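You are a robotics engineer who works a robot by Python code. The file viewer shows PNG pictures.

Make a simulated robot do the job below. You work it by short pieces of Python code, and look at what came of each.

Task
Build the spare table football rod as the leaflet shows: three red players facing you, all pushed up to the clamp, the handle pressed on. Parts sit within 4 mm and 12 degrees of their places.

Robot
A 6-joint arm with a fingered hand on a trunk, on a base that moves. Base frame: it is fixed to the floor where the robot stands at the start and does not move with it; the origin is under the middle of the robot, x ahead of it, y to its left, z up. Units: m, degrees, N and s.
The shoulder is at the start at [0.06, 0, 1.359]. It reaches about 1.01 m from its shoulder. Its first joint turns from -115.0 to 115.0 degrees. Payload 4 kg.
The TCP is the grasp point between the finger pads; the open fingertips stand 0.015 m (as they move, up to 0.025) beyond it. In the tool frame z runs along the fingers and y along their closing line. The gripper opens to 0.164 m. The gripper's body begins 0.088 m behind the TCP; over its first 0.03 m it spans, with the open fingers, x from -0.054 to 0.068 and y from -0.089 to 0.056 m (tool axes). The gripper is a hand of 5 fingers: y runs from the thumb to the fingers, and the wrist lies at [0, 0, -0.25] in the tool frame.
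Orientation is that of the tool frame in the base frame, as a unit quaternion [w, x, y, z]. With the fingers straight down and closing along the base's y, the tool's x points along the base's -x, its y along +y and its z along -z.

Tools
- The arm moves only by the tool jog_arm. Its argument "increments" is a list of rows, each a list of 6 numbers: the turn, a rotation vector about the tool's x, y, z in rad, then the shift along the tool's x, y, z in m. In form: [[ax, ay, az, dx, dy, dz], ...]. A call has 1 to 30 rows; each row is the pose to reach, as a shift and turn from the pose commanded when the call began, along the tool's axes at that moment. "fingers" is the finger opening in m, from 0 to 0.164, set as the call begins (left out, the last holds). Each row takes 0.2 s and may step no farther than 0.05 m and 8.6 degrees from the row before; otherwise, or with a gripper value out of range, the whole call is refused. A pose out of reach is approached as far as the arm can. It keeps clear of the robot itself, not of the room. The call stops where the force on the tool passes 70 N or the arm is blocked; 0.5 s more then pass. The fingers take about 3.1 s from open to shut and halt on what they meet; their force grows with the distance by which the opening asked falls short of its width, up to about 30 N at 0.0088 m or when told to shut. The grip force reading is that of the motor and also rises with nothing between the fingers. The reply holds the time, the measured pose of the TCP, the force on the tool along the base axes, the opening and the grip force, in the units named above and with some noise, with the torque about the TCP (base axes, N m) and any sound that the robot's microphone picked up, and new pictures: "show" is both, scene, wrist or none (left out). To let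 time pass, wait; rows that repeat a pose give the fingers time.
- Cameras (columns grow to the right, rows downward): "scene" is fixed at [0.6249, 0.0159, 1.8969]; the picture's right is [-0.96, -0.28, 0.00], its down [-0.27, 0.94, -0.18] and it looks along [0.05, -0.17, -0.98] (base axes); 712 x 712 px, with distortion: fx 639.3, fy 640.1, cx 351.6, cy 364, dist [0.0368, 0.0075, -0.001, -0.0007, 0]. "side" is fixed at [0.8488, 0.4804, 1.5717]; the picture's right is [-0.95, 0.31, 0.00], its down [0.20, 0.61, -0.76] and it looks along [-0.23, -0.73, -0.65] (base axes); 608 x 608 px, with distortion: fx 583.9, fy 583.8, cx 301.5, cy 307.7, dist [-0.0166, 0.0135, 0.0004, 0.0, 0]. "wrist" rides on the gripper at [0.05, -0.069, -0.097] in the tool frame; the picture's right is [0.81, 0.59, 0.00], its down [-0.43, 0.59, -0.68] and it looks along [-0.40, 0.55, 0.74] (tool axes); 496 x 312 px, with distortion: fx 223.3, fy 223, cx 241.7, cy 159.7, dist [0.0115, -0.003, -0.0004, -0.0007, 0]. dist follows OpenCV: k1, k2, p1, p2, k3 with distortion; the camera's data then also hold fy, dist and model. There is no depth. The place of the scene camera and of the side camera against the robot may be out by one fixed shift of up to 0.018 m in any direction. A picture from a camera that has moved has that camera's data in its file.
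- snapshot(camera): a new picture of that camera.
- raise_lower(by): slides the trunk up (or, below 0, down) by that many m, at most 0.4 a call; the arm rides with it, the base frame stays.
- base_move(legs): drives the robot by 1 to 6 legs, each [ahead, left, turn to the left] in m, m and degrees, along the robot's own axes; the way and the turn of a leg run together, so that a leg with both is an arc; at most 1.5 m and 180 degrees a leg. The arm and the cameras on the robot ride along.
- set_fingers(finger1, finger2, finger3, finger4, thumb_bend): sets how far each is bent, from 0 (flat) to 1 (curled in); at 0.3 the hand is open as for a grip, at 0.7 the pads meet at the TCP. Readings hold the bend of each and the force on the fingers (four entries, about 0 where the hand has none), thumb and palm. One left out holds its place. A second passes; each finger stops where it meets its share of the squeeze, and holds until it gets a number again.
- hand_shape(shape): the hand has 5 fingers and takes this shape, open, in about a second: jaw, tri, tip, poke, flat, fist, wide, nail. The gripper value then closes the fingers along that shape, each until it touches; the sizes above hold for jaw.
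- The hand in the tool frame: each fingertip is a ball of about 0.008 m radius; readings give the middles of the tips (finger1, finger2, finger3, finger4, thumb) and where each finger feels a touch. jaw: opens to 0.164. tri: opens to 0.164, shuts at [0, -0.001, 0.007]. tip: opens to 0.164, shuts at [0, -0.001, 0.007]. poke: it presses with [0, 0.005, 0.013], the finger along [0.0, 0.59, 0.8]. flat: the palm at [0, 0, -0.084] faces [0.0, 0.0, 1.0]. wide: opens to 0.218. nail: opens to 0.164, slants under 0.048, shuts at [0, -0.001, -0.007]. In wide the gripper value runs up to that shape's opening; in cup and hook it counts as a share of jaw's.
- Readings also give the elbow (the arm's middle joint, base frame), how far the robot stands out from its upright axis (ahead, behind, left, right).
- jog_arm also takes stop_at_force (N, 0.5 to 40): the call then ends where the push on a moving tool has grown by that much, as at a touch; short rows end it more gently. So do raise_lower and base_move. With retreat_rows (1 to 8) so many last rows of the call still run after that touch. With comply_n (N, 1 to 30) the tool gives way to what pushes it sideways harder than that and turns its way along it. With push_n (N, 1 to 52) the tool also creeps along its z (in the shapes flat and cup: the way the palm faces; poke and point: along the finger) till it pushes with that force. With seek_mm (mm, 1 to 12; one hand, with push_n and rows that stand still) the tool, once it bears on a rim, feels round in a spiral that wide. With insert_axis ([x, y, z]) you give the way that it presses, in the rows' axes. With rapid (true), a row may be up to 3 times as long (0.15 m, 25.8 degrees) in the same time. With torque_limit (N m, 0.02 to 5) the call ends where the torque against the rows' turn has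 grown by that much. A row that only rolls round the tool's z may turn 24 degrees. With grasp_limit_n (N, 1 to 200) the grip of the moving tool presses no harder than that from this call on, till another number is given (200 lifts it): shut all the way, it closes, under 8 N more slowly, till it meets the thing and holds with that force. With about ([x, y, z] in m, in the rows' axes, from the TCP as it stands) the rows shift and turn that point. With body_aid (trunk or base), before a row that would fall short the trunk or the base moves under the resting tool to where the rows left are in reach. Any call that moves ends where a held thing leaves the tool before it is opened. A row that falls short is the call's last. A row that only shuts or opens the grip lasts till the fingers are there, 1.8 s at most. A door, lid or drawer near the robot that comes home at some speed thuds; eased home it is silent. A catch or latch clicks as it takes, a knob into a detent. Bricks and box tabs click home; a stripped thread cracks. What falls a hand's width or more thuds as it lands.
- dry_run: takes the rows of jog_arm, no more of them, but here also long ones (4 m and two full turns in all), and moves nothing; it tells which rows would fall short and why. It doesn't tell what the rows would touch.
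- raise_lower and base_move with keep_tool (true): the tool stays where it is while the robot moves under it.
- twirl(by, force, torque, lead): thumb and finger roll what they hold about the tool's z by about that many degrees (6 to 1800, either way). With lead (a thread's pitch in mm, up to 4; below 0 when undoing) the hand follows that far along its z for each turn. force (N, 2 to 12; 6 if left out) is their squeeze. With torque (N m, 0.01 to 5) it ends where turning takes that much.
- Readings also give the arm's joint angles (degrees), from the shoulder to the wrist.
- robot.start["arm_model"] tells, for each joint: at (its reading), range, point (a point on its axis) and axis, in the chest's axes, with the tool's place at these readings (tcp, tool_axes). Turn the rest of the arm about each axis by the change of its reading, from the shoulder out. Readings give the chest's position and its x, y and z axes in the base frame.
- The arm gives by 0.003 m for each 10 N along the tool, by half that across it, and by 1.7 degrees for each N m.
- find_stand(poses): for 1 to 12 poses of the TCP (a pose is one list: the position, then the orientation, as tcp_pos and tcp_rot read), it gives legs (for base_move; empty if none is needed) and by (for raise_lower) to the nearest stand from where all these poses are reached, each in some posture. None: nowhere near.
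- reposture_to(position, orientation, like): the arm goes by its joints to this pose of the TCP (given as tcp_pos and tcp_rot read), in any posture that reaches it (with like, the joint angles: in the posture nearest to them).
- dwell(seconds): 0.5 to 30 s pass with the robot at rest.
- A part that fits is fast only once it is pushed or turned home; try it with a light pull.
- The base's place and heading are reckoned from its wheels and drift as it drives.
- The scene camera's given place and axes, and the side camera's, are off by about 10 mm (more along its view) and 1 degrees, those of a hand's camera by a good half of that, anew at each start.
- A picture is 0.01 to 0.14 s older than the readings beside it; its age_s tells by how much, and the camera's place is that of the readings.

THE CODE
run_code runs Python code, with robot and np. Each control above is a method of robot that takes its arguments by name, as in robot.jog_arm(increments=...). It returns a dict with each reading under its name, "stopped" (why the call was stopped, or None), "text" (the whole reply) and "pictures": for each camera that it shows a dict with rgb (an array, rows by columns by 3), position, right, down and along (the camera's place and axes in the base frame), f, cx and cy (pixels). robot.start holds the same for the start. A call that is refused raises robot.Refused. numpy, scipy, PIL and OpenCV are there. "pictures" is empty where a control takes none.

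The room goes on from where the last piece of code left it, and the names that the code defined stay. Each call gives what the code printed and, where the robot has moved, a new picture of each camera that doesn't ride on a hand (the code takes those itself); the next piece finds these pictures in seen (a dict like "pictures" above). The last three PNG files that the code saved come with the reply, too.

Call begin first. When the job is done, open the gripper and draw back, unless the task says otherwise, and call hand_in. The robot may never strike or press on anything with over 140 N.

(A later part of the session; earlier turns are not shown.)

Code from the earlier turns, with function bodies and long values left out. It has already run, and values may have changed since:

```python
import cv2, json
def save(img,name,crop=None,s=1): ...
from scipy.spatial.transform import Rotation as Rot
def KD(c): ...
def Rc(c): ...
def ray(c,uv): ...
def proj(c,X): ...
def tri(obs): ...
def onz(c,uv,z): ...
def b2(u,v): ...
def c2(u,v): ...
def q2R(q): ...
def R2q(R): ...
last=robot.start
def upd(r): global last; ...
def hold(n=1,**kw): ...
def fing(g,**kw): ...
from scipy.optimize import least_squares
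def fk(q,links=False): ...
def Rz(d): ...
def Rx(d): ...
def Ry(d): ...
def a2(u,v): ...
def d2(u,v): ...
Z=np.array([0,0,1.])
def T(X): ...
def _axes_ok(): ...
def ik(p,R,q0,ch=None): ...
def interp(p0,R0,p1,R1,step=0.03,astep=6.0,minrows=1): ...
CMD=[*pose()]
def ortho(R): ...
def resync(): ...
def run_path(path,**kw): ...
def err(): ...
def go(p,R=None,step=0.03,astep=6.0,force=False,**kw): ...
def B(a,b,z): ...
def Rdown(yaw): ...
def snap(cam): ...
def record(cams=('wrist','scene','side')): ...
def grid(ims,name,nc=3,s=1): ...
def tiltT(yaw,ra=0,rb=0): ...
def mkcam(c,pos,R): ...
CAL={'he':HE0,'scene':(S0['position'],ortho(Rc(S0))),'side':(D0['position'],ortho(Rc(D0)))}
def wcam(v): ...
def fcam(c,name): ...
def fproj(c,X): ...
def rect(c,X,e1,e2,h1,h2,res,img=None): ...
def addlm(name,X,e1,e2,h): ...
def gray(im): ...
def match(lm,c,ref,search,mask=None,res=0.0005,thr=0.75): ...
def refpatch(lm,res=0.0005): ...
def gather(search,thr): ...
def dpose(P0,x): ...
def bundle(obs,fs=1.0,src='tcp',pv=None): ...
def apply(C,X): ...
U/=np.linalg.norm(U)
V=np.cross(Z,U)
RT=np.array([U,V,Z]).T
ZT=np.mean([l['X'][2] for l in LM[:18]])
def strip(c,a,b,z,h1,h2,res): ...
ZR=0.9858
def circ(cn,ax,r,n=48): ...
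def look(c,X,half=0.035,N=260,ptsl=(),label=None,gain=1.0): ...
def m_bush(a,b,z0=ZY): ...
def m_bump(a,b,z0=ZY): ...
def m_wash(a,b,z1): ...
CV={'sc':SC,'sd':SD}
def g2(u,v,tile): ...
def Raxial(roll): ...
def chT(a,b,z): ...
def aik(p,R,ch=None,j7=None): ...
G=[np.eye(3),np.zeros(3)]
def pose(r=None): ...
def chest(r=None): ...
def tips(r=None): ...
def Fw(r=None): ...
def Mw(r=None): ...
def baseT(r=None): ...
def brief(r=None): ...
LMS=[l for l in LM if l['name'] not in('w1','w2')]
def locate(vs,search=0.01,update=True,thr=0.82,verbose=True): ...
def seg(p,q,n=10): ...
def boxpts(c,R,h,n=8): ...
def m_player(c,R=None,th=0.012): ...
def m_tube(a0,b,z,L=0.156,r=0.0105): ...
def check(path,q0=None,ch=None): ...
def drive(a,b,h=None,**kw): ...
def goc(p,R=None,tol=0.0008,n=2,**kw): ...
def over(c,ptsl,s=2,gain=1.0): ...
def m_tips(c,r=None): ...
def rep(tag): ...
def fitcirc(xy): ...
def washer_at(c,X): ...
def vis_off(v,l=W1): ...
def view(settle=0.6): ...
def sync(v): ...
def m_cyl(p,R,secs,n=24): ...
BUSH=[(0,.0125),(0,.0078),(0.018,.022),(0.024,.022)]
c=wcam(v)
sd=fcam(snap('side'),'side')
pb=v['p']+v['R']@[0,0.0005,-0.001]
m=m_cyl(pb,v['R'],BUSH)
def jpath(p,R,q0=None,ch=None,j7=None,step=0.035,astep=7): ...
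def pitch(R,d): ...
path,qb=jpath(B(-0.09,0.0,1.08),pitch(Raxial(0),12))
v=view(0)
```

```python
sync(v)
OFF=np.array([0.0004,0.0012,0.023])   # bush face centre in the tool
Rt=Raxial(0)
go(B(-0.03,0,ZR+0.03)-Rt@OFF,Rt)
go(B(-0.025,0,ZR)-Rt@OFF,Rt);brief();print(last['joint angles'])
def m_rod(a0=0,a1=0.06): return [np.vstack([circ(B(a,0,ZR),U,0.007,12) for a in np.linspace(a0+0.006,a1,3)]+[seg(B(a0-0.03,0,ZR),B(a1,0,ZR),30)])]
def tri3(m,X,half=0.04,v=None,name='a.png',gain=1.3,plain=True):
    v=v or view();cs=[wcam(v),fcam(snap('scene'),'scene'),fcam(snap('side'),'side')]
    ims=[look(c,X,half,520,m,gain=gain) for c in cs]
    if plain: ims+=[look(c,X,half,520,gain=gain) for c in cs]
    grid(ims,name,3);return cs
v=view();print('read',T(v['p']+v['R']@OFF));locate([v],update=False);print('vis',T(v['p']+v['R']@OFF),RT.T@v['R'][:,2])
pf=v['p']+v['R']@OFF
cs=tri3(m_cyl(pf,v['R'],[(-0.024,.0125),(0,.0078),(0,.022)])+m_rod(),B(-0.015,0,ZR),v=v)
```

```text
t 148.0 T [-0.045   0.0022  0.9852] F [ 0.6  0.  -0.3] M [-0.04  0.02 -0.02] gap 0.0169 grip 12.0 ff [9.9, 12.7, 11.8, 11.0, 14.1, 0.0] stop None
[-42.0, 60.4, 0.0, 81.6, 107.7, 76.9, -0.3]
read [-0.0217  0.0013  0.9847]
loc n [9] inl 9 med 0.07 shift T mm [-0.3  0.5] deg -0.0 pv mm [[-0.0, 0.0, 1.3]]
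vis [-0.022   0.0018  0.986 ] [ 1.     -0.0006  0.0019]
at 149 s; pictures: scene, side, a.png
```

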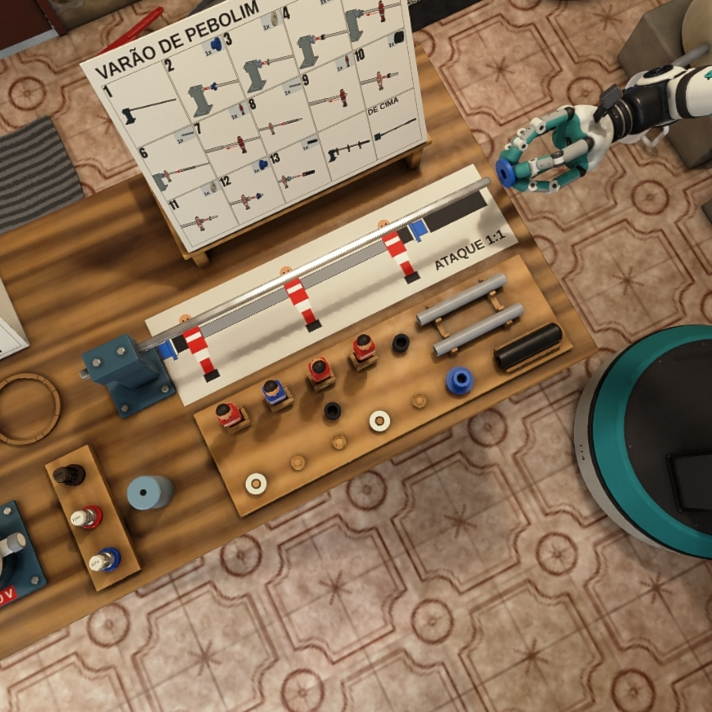

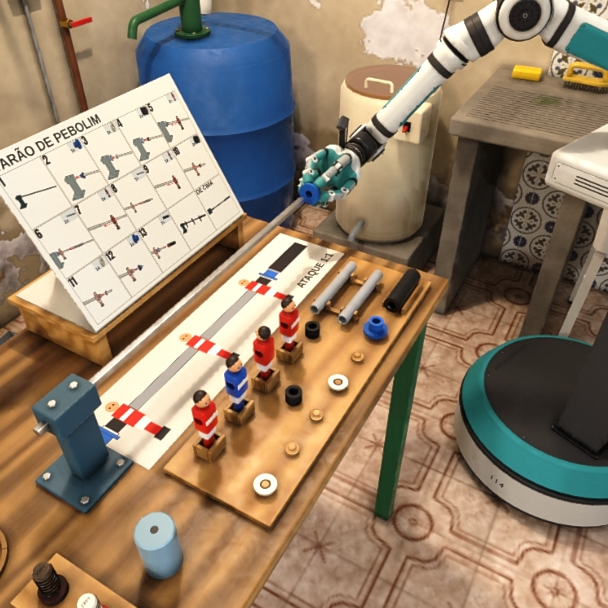

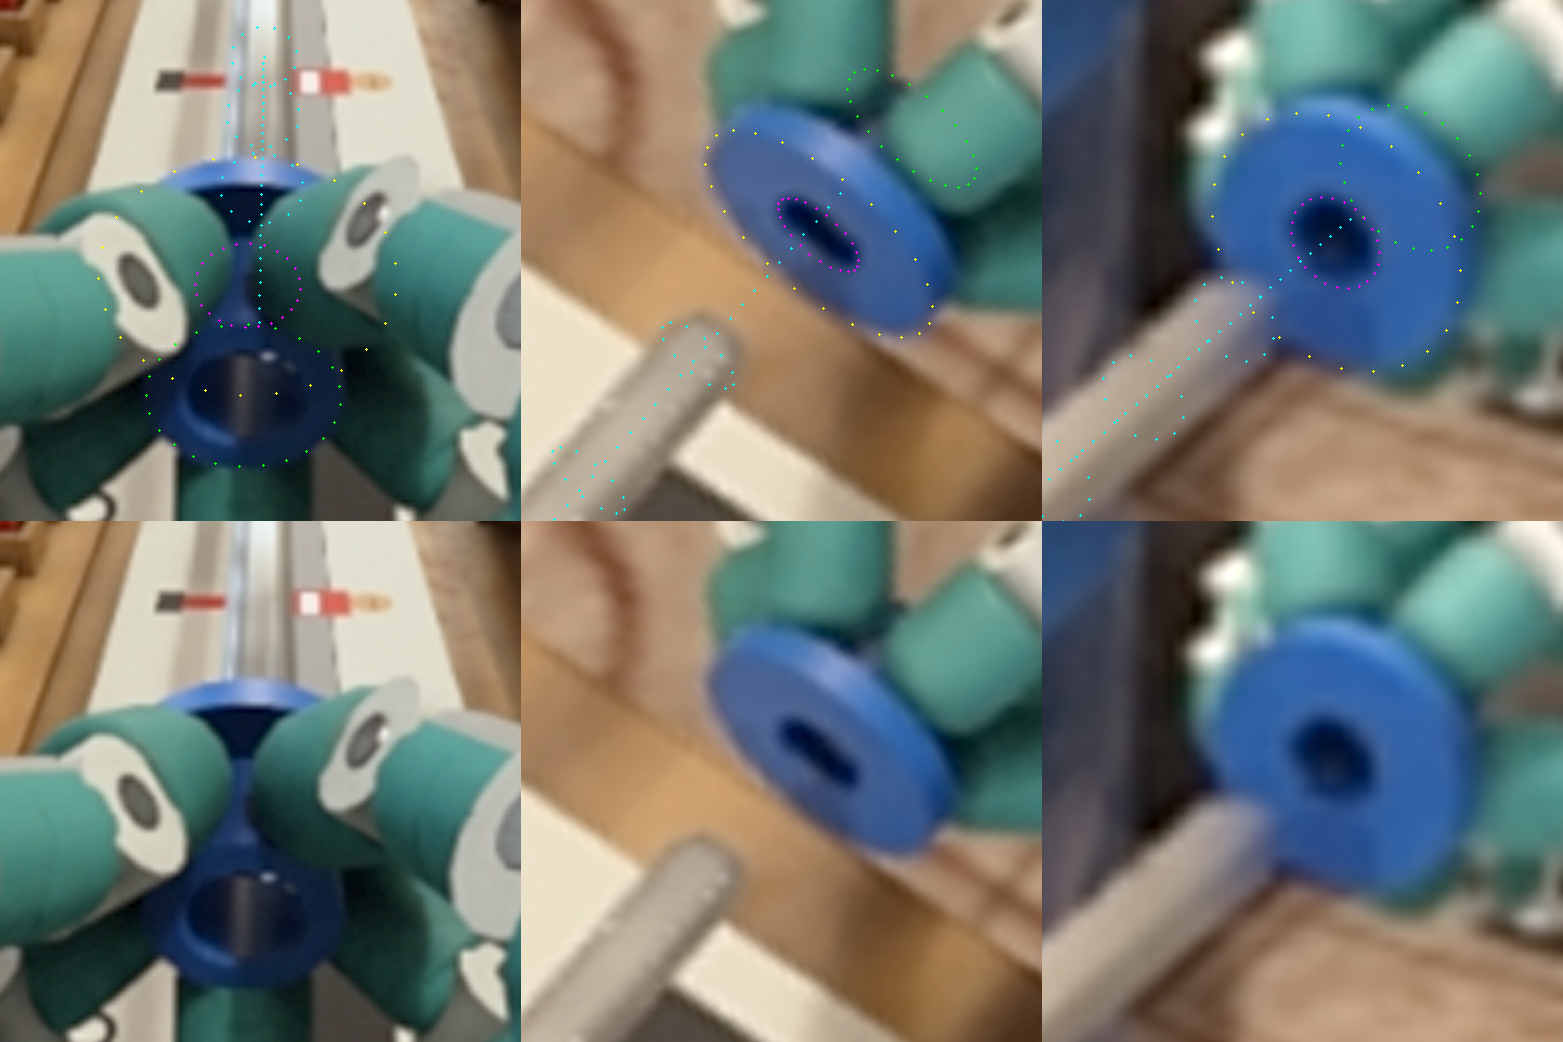

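```python
sync(v)
go(B(-0.008,0,ZR)-Rt@OFF,Rt,step=0.006)
v=view();locate([v],update=False);print('vis',T(v['p']+v['R']@OFF));sync(v)
for a in [0.004,0.014,0.03,0.055]:
    r=go(B(a,0,ZR)-Rt@OFF,Rt,step=0.003,stop_at_force=5);brief()
    if r['stopped']: break
v=view();locate([v],update=False);pf=v['p']+v['R']@OFF;print(T(pf))
cs=tri3(m_cyl(pf,v['R'],[(-0.024,.0125),(0,.0078),(0,.022)])+m_rod(),B(0.03,0,ZR),v=v,plain=False)
```

```text
loc n [11] inl 11 med 0.06 shift T mm [ 0.6 -0.1] deg -0.0 pv mm [[0.0, -0.0, 1.2]]
vis [-0.0099 -0.001   0.9854]
t 151.7 T [-0.02   -0.0002  0.9857] F [ 0.2 -0.5  0. ] M [ 0.01 -0.02  0.03] gap 0.0167 grip 11.8 ff [10.2, 13.3, 11.8, 11.6, 13.3, 0.1] stop None
t 153.0 T [-0.0104 -0.0006  0.9857] F [0.4 0.  0.6] M [-0.01 -0.01  0.01] gap 0.0167 grip 12.0 ff [10.4, 13.3, 11.8, 11.8, 13.5, 0.0] stop None
t 155.3 T [0.0062 0.0012 0.9871] F [-1.   0.5 -2. ] M [0.01 0.02 0.  ] gap 0.0166 grip 11.7 ff [9.7, 13.4, 11.5, 11.7, 13.1, 0.1] stop None
t 157.5 T [0.0305 0.0002 0.9867] F [-1.9  1.  -5.1] M [-0.    0.04  0.02] gap 0.0162 grip 12.0 ff [9.0, 14.1, 12.3, 12.0, 13.4, 0.0] stop None
loc n [12] inl 12 med 0.07 shift T mm [0.3 0.7] deg 0.1 pv mm [[0.0, 0.0, 0.9]]
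[0.0542 0.0003 0.9869]
at 158 s; pictures: scene, side, a.png
```

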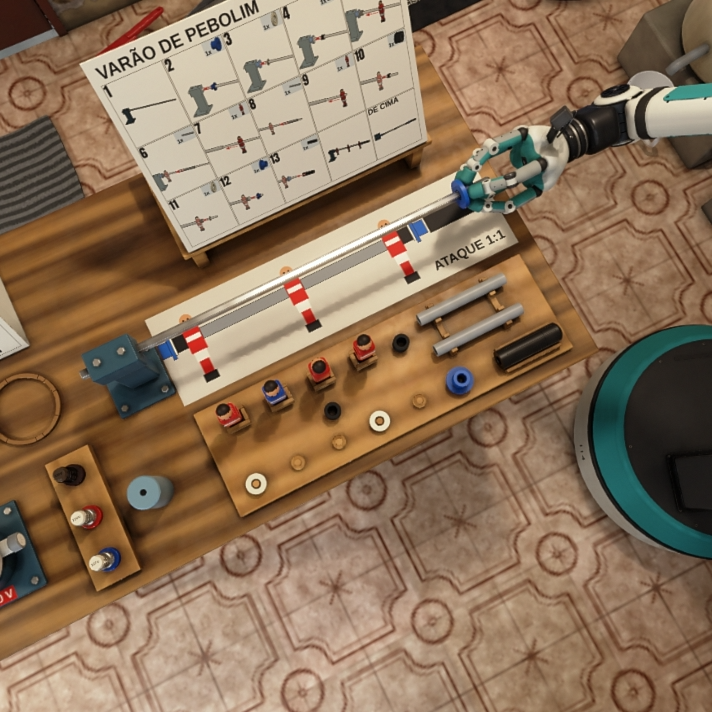

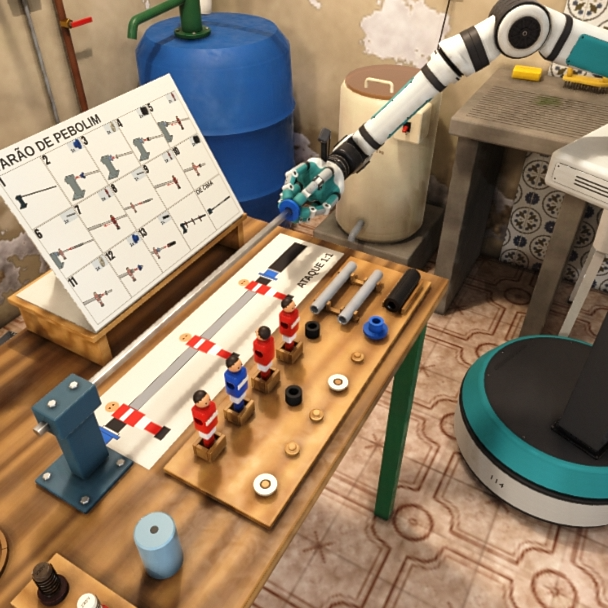

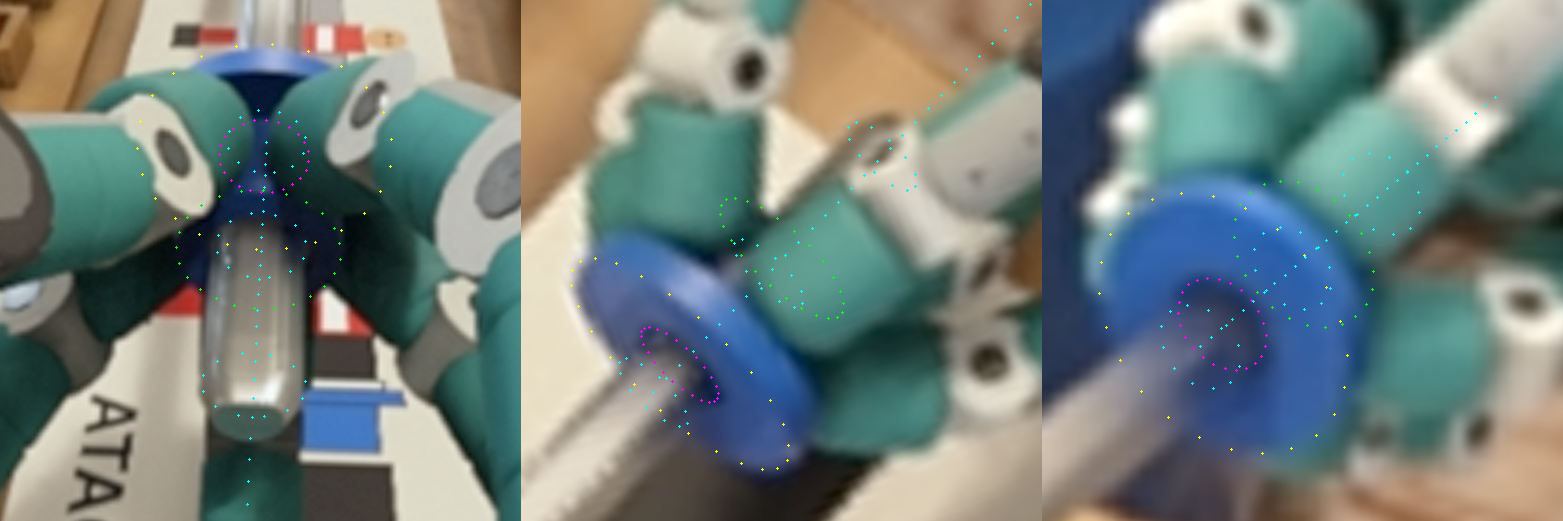

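```python
go(CMD[0]-0.001*Z);brief()
fing(0.045);brief()
go(CMD[0]-0.045*U,step=0.008);
v=view();locate([v],update=False);print(T(v['p']))
c=wcam(v)
grid([look(c,B(0.02,0,ZR),0.04,700,m_rod(),gain=1.3),look(c,B(0.02,0,ZR),0.04,700,gain=1.3)],'a.png',2)
go(CMD[0]-0.035*U,step=0.015)
def toA(yaw=-170):
    go(B(-0.09,0.0,1.08),pitch(Raxial(0),12))
    path,qb=jpath(B(-0.37,0.18,1.12),Rdown(yaw));run_path(path)
    upd(robot.raise_lower(by=0.08,keep_tool=True));resync()
    drive(0.22,0.64,-110)
    v=view();locate([v],0.03);v=view(0);locate([v],0.006);sync(v);return v
v=toA();brief()
```

```text
t 158.4 T [0.031  0.0001 0.9866] F [-2.4  1.5 -2.9] M [-0.    0.07 -0.04] gap 0.0162 grip 12.1 ff [9.0, 13.7, 12.2, 11.9, 13.5, 0.1] stop None
t 160.2 T [0.0307 0.0013 0.9861] F [-0.2  0.5 -0.3] M [-0.02  0.02  0.02] gap 0.0453 grip 0.0 ff [0.1, 0.1, 0.0, 0.0, 0.1, 0.0] stop None
loc n [10] inl 10 med 0.08 shift T mm [0.5 0.7] deg 0.07 pv mm [[0.0, 0.0, 0.6]]
[-0.012   0.0032  0.9869]
base [   0.24     0.637 -110.32 ] stopped None stands [0.446, 0.34, 0.347, 0.315]
loc n [13] inl 13 med 0.06 shift T mm [ 3.9 -9.8] deg 0.28 pv mm [[0.0, -0.0, -0.1]]
loc n [13] inl 13 med 0.04 shift T mm [-0.1  0. ] deg 0.01 pv mm [[-0.0, 0.0, -0.1]]
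t 176.3 T [0.3776 0.183  1.1231] F [-0.3 -0.7 -0.8] M [0.01 0.02 0.01] gap 0.0456 grip 0.0 ff [0.0, 0.0, 0.0, 0.0, 0.0, 0.0] stop None
at 176 s; pictures: scene, side, a.png
```

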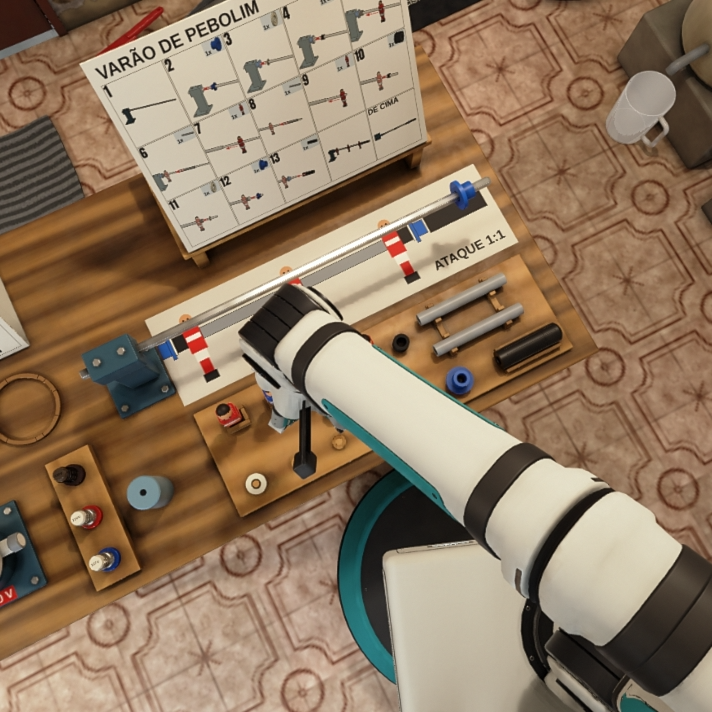

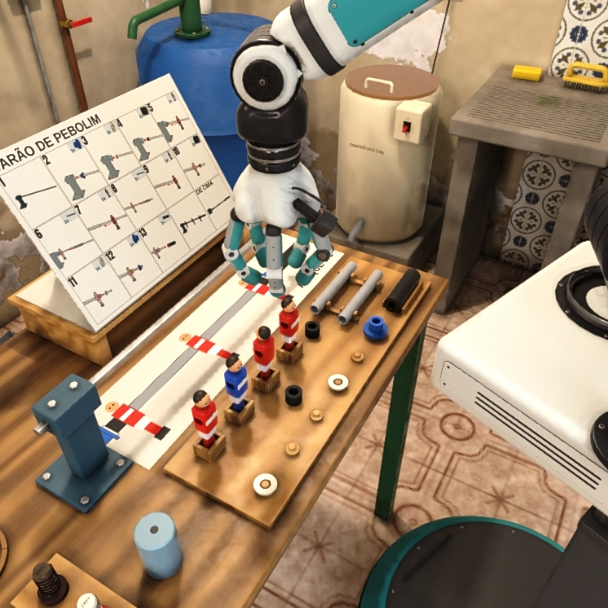

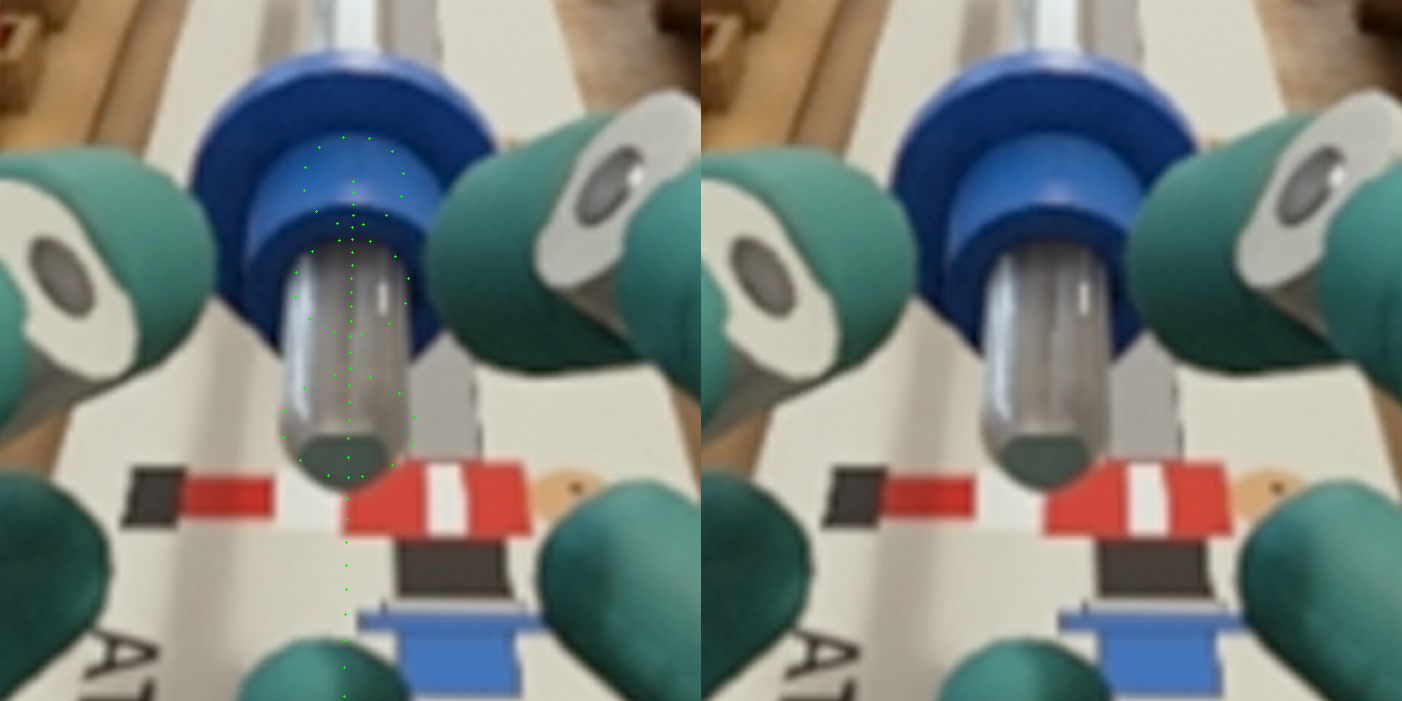

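```python
upd(robot.hand_shape(shape='tri'))
go(B(0.10,0.08,1.12),Rdown(-180));v=view();locate([v]);sync(v)
go(B(0.06,0.03,1.11),Rdown(-270));v=view();locate([v]);sync(v)
fing(0.07)
go(B(0.038,0.0,1.06),Rdown(-360));print(last['joint angles'])
v=view();locate([v],update=False)
def m_bush_rod(af,s):  # af: flange outer face, s: +1 if the neck points to +a
    z=ZR-0.0007
    return [circ(B(af,0,z),U,.022,28),circ(B(af+s*.006,0,z),U,.022,28),circ(B(af+s*.024,0,z),U,.0125,20)]
cs=tri3(m_bush_rod(0.0542,-1)+m_rod(),B(0.04,0,ZR),v=v)
```

```text
loc n [11] inl 11 med 0.05 shift T mm [-0.2  1.8] deg 0.02 pv mm [[-0.0, 0.0, -0.2]]
too few landmarks [3]
[-1.9, 35.1, 0.0, 86.0, 0.2, 59.0, 161.9]
too few landmarks [2]
at 191 s; pictures: scene, side, a.png
```

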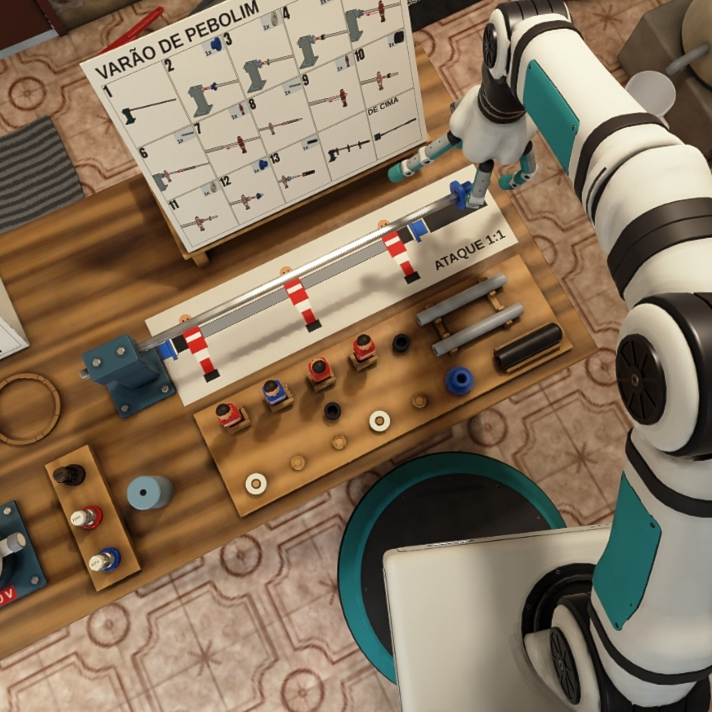

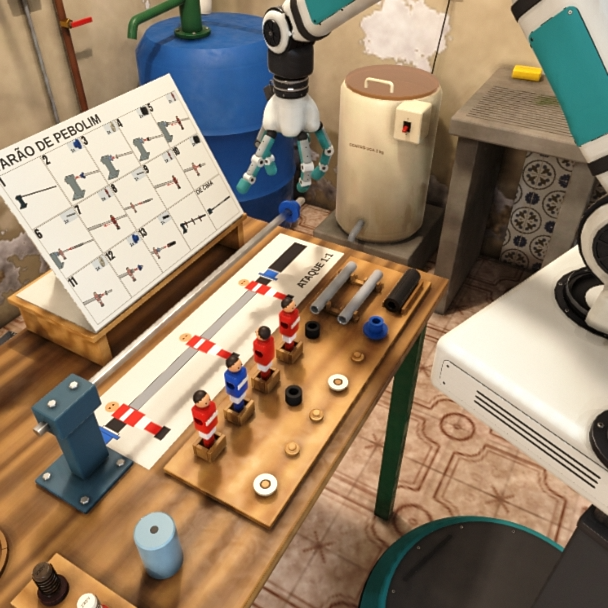

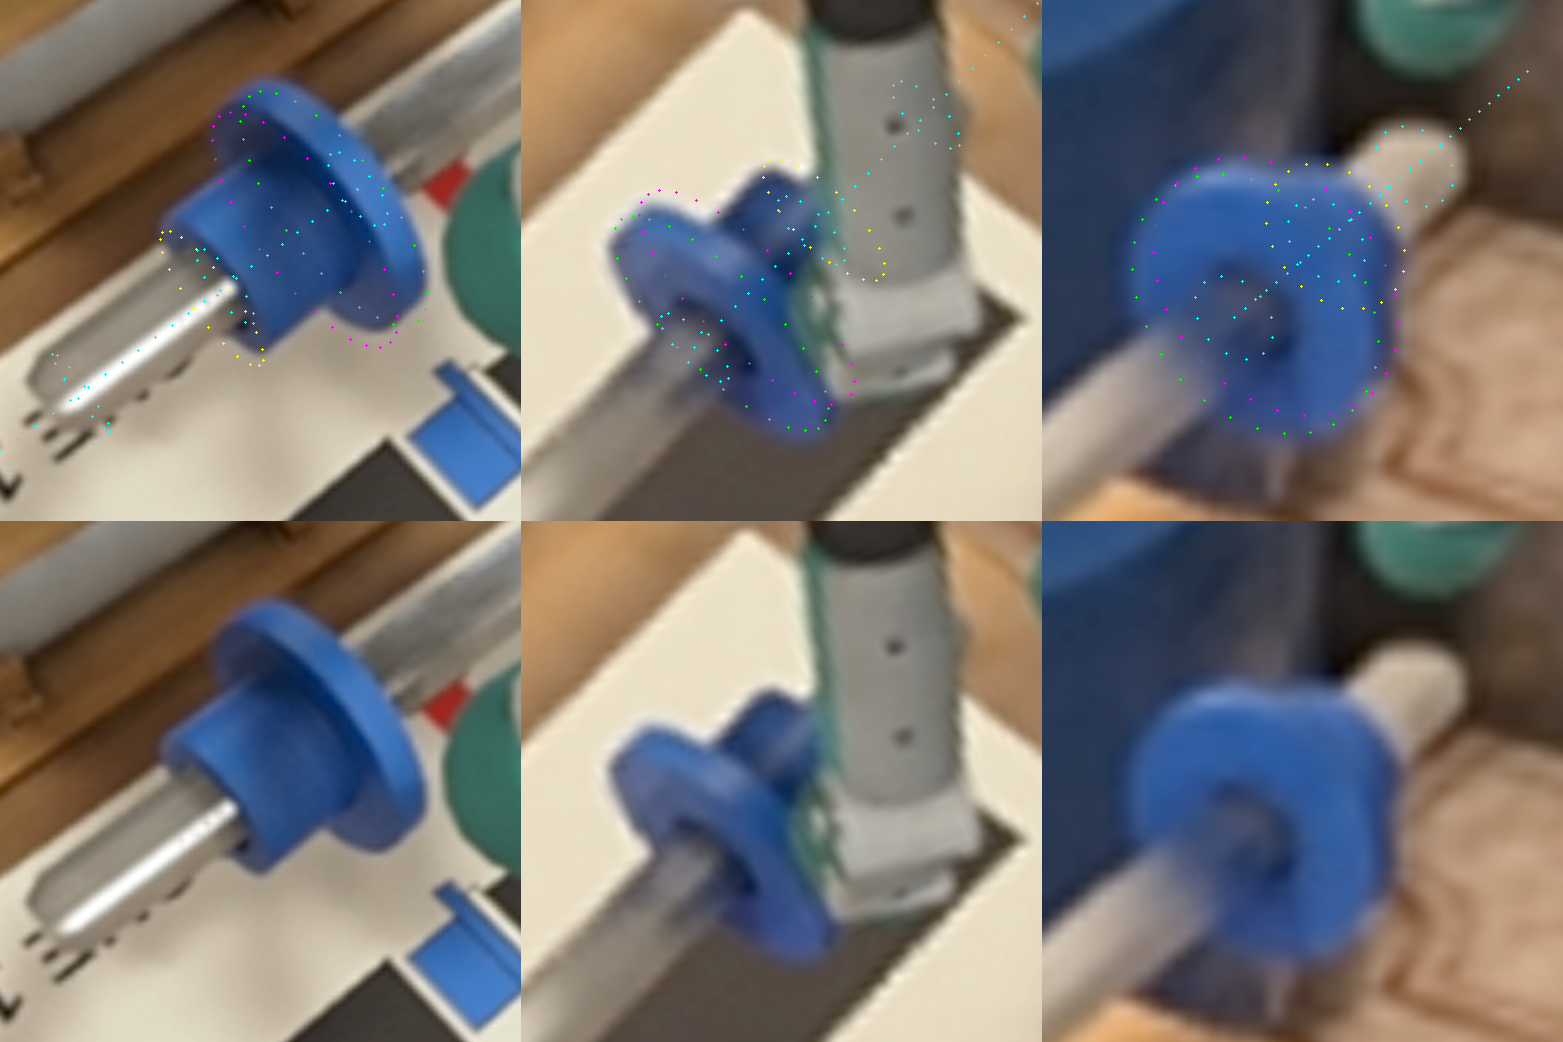

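```python
def addref(name,X,c,h):
    n=int(h/0.0005);LMS.append(dict(name=name,X=X,e1=-U,e2=V,h=h,ref=rect(c,X,-U,V,n,n,0.0005)))
n0=len(LMS)
for a,b in [(0.1448,0.071-0.008),(0.1448,0.044),(0.1448,0.025),(0.1448,0.0),(0.1448,-0.026),(0.1448+0.012,-0.012),(0.106,0.016),(0.106,-0.016),(0.082,0.010),(0.082,-0.010),(-0.028,0.013),(-0.028,-0.013),(0.094,0.071),(0.072,0.071),(0.05,0.071),(0.028,0.071),(0.012,0.071),(-0.008,0.071),(-0.025,0.071)]:
    addref('x',B(a,b-0.0,ZT),CV[14],0.011)
for a0 in (0.3298,0.5148):
    for b in (0.068,0.044,0.025,0.0,-0.026): addref('x',B(a0,b,ZT),CV[13],0.016)
for a,b in [(0.553,0.016),(0.553,-0.016)]: addref('x',B(a,b,ZT),CV[13],0.011)
grid([cv2.resize(l['ref'],(90,90)) for l in LMS[n0:]],'a.png',11)
v=view();locate([v],update=False)
```

```text
loc n [6] inl 3 med 2.51 shift T mm [0.2 1.2] deg -2.07 pv mm [[0.0, 0.0, 1.3]]
at 192 s; pictures: scene, side, a.png
```

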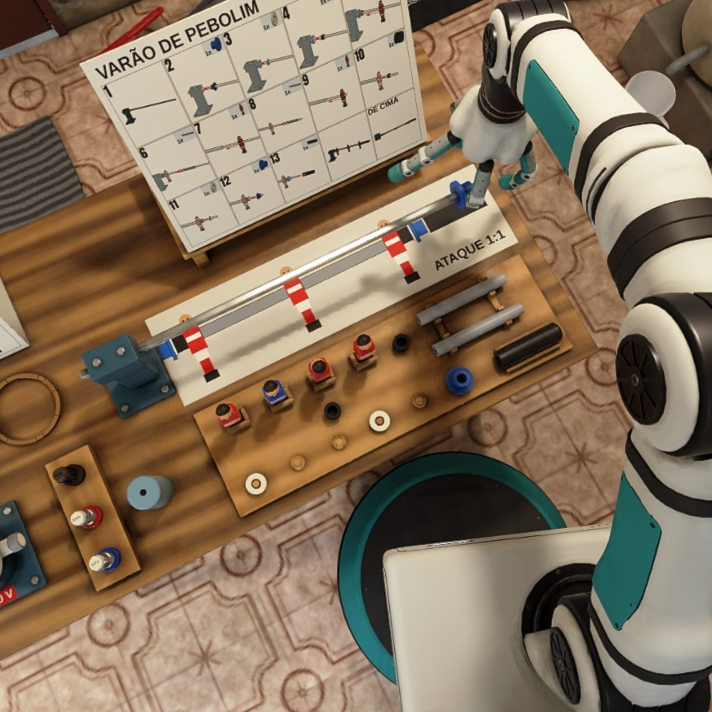

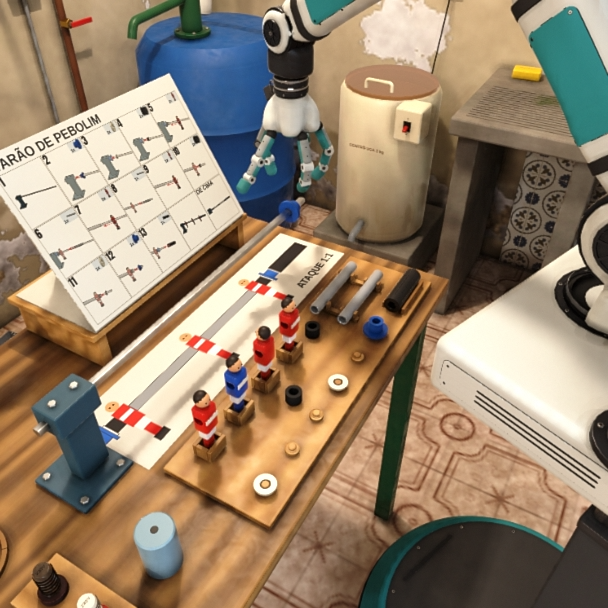

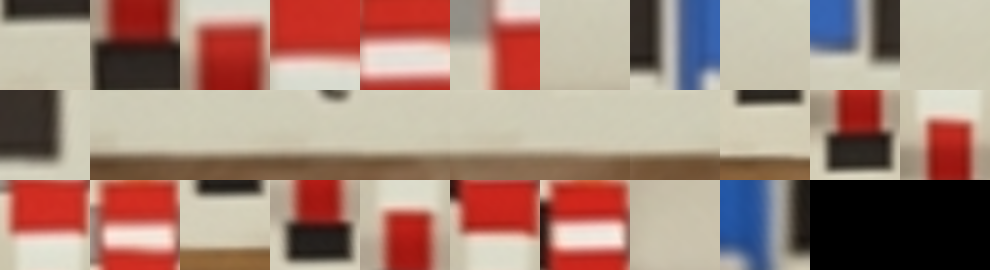

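```python
del LMS[n0:]
for c,ac,ha,h in [(CV[14],0.06,0.125,0.011),(CV[13],0.38,0.185,0.014)]:
    n1=int(ha/0.0005);im=rect(c,B(ac,-0.002,ZT),-U,V,n1,150,0.0005)
    g=cv2.GaussianBlur(im[...,1].astype(np.float32),(0,0),2)
    cs_=cv2.goodFeaturesToTrack(g,60,0.06,26,blockSize=15)[:,0]
    for x_,y_ in cs_:
        a=ac-(x_-n1)*0.0005;b=-0.002+(y_-150)*0.0005
        if -0.064<b<0.066 and -0.04<a<0.56: addref('x',B(a,b,ZT),c,h)
grid([cv2.resize(l['ref'],(90,90)) for l in LMS[n0:]],'a.png',12)
import inspect
def locate(vs,search=0.008,update=True,thr=0.82,verbose=True):
    ob=[]
    for v in vs:
        c=wcam(v);o=[]
        for l in LMS:
            if search>0.015 and l['name']=='x': continue
            m=match(l,c,l['ref'],min(search,0.006) if l['name']=='x' else search,thr=0.9 if l['name']=='x' else thr)
            if m: o.append((l['X'],m[0]))
        ob.append(o)
    if sum(map(len,ob))<3: print('too few landmarks',list(map(len,ob)));return None
    c0=vs[0]['p']*[1,1,0]
    sg=[.03,.03,.03] if search>0.015 else ([.004,.004,.004] if update else [.002,.002,.0015])
    def pr(x,k):
        v=vs[k];Rg=Rz(np.degrees(x[2]));p=Rg@(v['p']-c0)+c0+[x[0],x[1],0]
        return dpose((p,Rg@v['R']),x[3+6*k:9+6*k])
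    def f(x,raw=False):
        out=[]
        for k,(v,o) in enumerate(zip(vs,ob)):
            if not o: continue
            p,R=pr(x,k);c=mkcam(v['wrist'],p+R@CAL['he'][0],R@CAL['he'][1])
            out.append((fproj(c,np.array([a for a,b in o]))-np.array([b for a,b in o])).ravel())
        if raw: return np.concatenate(out)
        return np.concatenate(out+[x[:3]/sg*0.15,x[3:]/np.tile([.0007]*3+[np.radians(.08)]*3,len(vs))*0.15])
    x=np.zeros(3+6*len(vs))
    for loss,fs in [('soft_l1',1.0),('cauchy',0.3)]: x=least_squares(f,x,loss=loss,f_scale=fs,x_scale=0.001).x
    e=np.linalg.norm(f(x,True).reshape(-1,2),axis=1)
    ok=(e<0.6).sum()>=max(3,0.55*len(e))
    if verbose or not ok: print('loc','OK' if ok else 'REJECTED','n',list(map(len,ob)),'inl',(e<0.6).sum(),'med',np.median(e).round(2),'shift',(RT.T@[x[0],x[1],0]*1e3)[:2].round(1),'deg',np.degrees(x[2]).round(2),'pv',(x[3:].reshape(-1,6)[:,:3]@RT*1e3).round(1).tolist())
    if not ok: return None
    new=[pr(x,k) for k in range(len(vs))]
    for v,(p,R) in zip(vs,new): v['p'],v['R']=p,R
    if update:
        Rg=Rz(np.degrees(x[2]));t=c0+[x[0],x[1],0]-Rg@c0
        G[0],G[1]=Rg@G[0],Rg@G[1]+t;CMD[0],CMD[1]=Rg@CMD[0]+t,Rg@CMD[1]
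    return x
v=view();print(T(v['p']));locate([v],update=False);print(T(v['p']),T(CMD[0]))
cs=tri3(m_bush_rod(0.0552,-1)+m_rod(),B(0.04,0,ZR),v=v,name='b.png',plain=False)
save(v['wrist']['rgb'],'c.png',None,2)
```

```text
[0.0385 0.0005 1.0594]
loc OK n [11] inl 11 med 0.19 shift [ 0.2 -0.2] deg 0.04 pv [[0.0, -0.0, -0.3]]
[0.0387 0.0003 1.0591] [ 0.038 -0.     1.06 ]
at 193 s; pictures: scene, side, a.png, b.png, c.png
```

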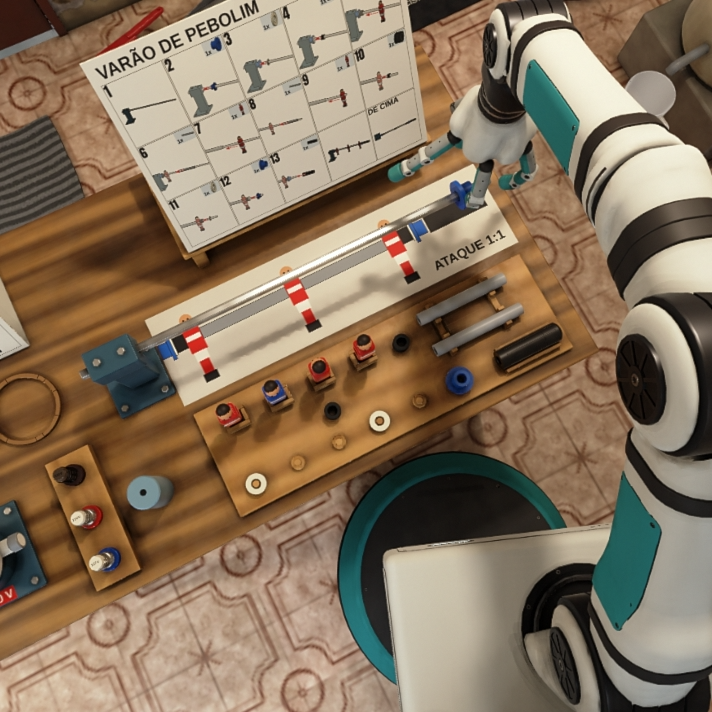

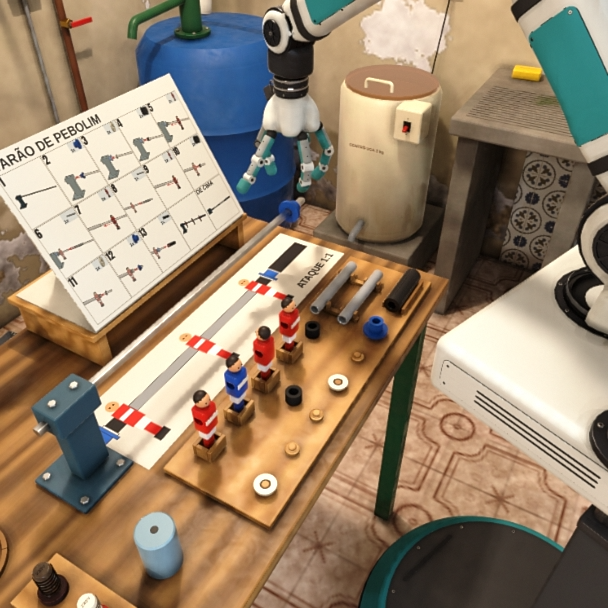

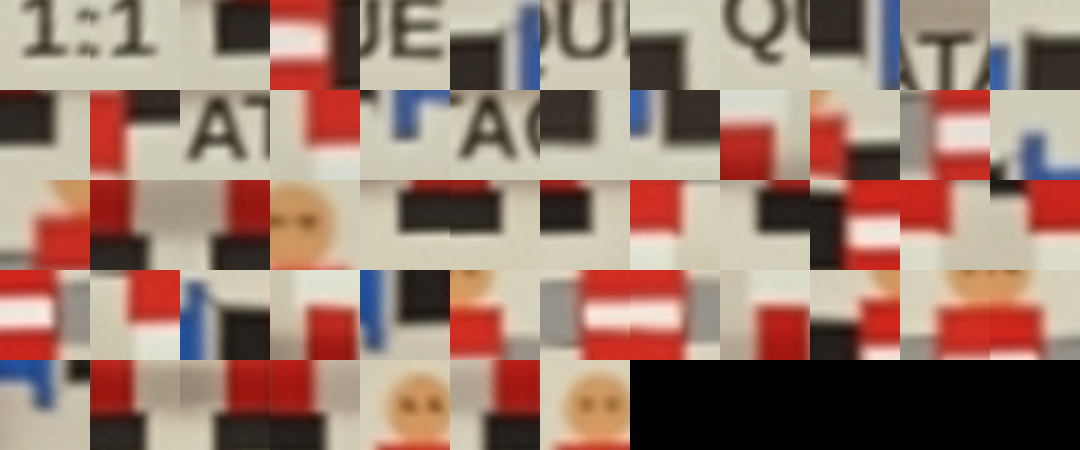

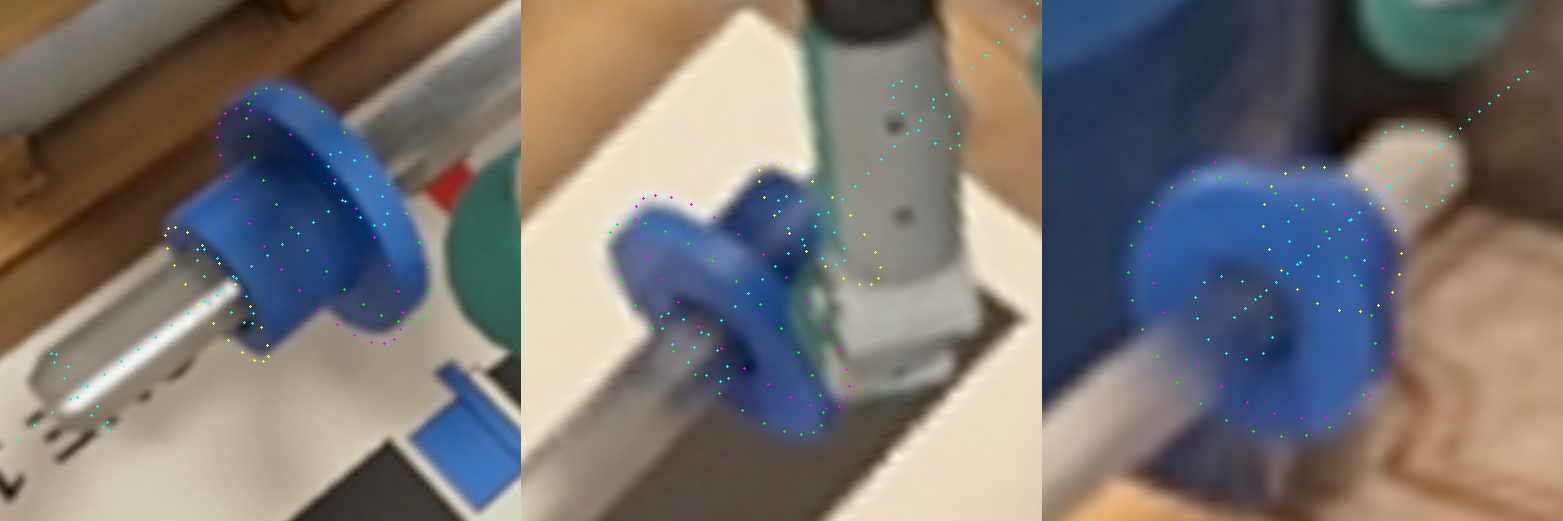

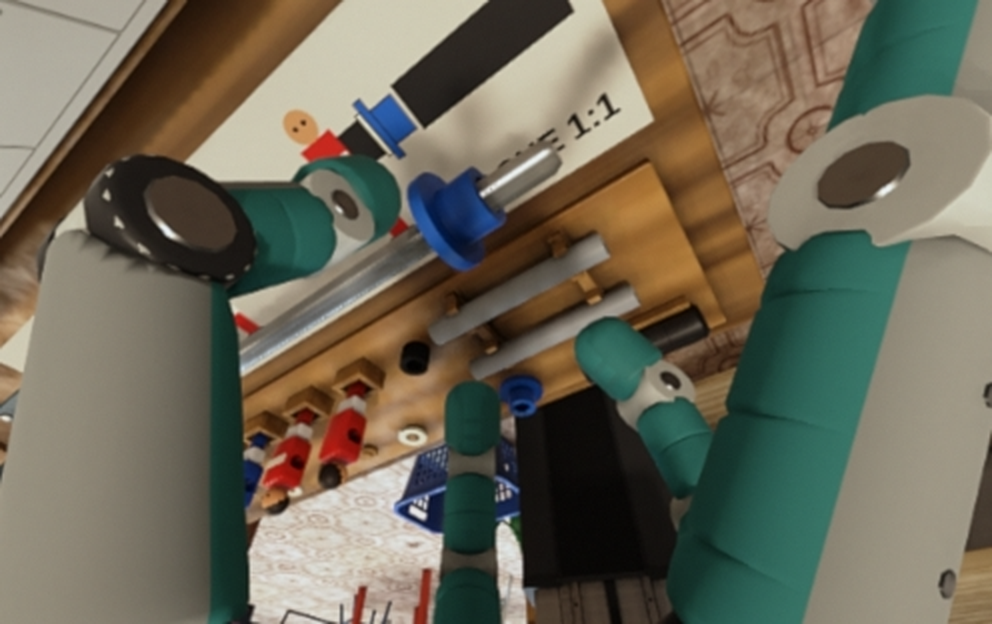

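```python
sync(v)
go(B(0.0392,0.0012,1.02),Rdown(-360),step=0.015)
go(B(0.0392,0.0012,ZR+0.0058),Rdown(-360),step=0.008,stop_at_force=5);brief()
v=view();print(T(v['p']));locate([v],update=False);print(T(v['p']))
c=wcam(v);print(np.array([T(t) for t in tips()]))
cs=tri3(m_bush_rod(0.0552,-1)+[m_tips(c)],B(0.04,0,ZR),half=0.05,v=v,name='b.png',plain=False)
```

```text
t 195.4 T [0.0379 0.0014 0.9911] F [ 0.2 -0.3 -0.3] M [ 0.03 -0.01 -0.02] gap 0.0694 grip 0.1 ff [0.0, 0.0, 0.0, 0.0, 0.0, 0.0] stop None
[0.0381 0.0013 0.9911]
loc OK n [12] inl 12 med 0.19 shift [ 1.6 -0.3] deg 0.03 pv [[0.2, -0.0, -0.3]]
[0.0399 0.001  0.9908]
[[-0.0744 -0.0356  1.0018]
 [ 0.0129  0.0363  0.9851]
 [ 0.0631  0.035   0.9851]
 [ 0.1464 -0.0352  0.9976]
 [ 0.0373 -0.0424  0.9849]]
at 196 s; pictures: scene, side, b.png
```

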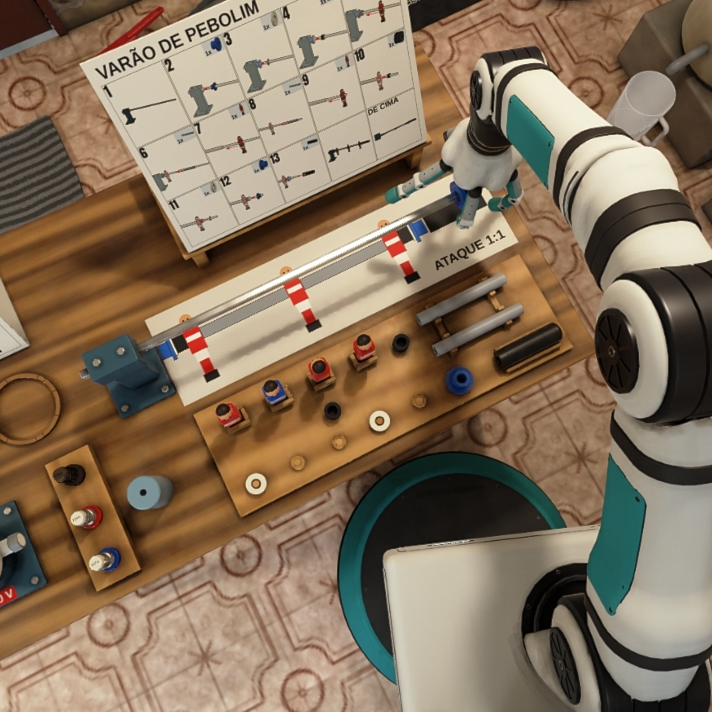

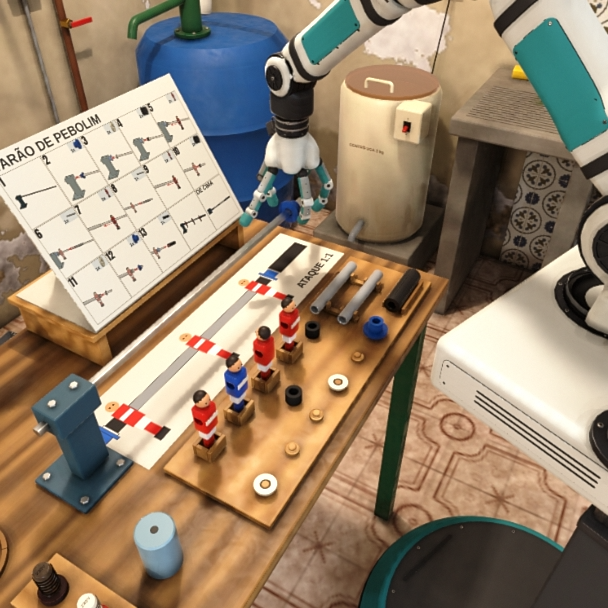

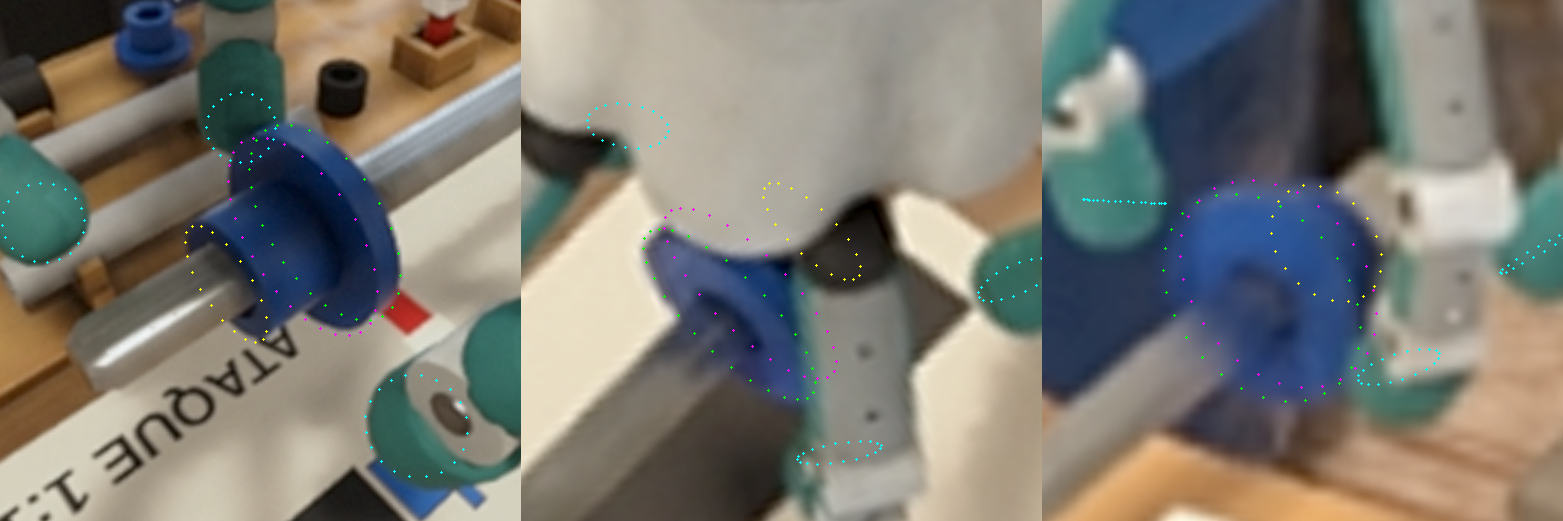

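```python
go(CMD[0]-0.0005*U+0.0005*Z)
r=hold(8,fingers=0.0,grasp_limit_n=8);brief();r=hold(4);brief();print(np.array(r['fingertips']));print(r.get('touch'),r.get('mean force'))
v=view();locate([v],update=False);print(T(v['p']));c=wcam(v)
cs=tri3(m_bush_rod(0.0552,-1),B(0.04,0,ZR),half=0.05,v=v,name='b.png',gain=1.5)
```

```text
t 199.7 T [0.0385 0.0009 0.9918] F [ 0.  -1.5  0. ] M [ 0.   -0.03  0.01] gap 0.0282 grip 7.3 ff [0.0, 2.5, 3.1, 0.0, 6.8, 0.0] stop None
t 201.0 T [0.0384 0.0011 0.9918] F [-0.1 -1.1  0.5] M [-0.04 -0.   -0.02] gap 0.0289 grip 5.9 ff [0.0, 3.0, 3.3, 0.0, 7.3, 0.0] stop None
[[ 0.0903 -0.0291  0.0049]
 [ 0.0126  0.017   0.0064]
 [-0.0189  0.0255  0.0067]
 [-0.0893 -0.029   0.0052]
 [-0.0005 -0.0183  0.007 ]]
[None, [0.01, 0.0128, 0.0076], [-0.0139, 0.0214, 0.0071], None, [-0.0005, -0.0125, 0.0055]] [1.18, -1.59, -0.01]
loc OK n [37] inl 36 med 0.14 shift [ 0.6 -0.4] deg -0.01 pv [[0.1, -0.1, 0.0]]
[0.0395 0.0007 0.9922]
at 202 s; pictures: scene, side, b.png
```

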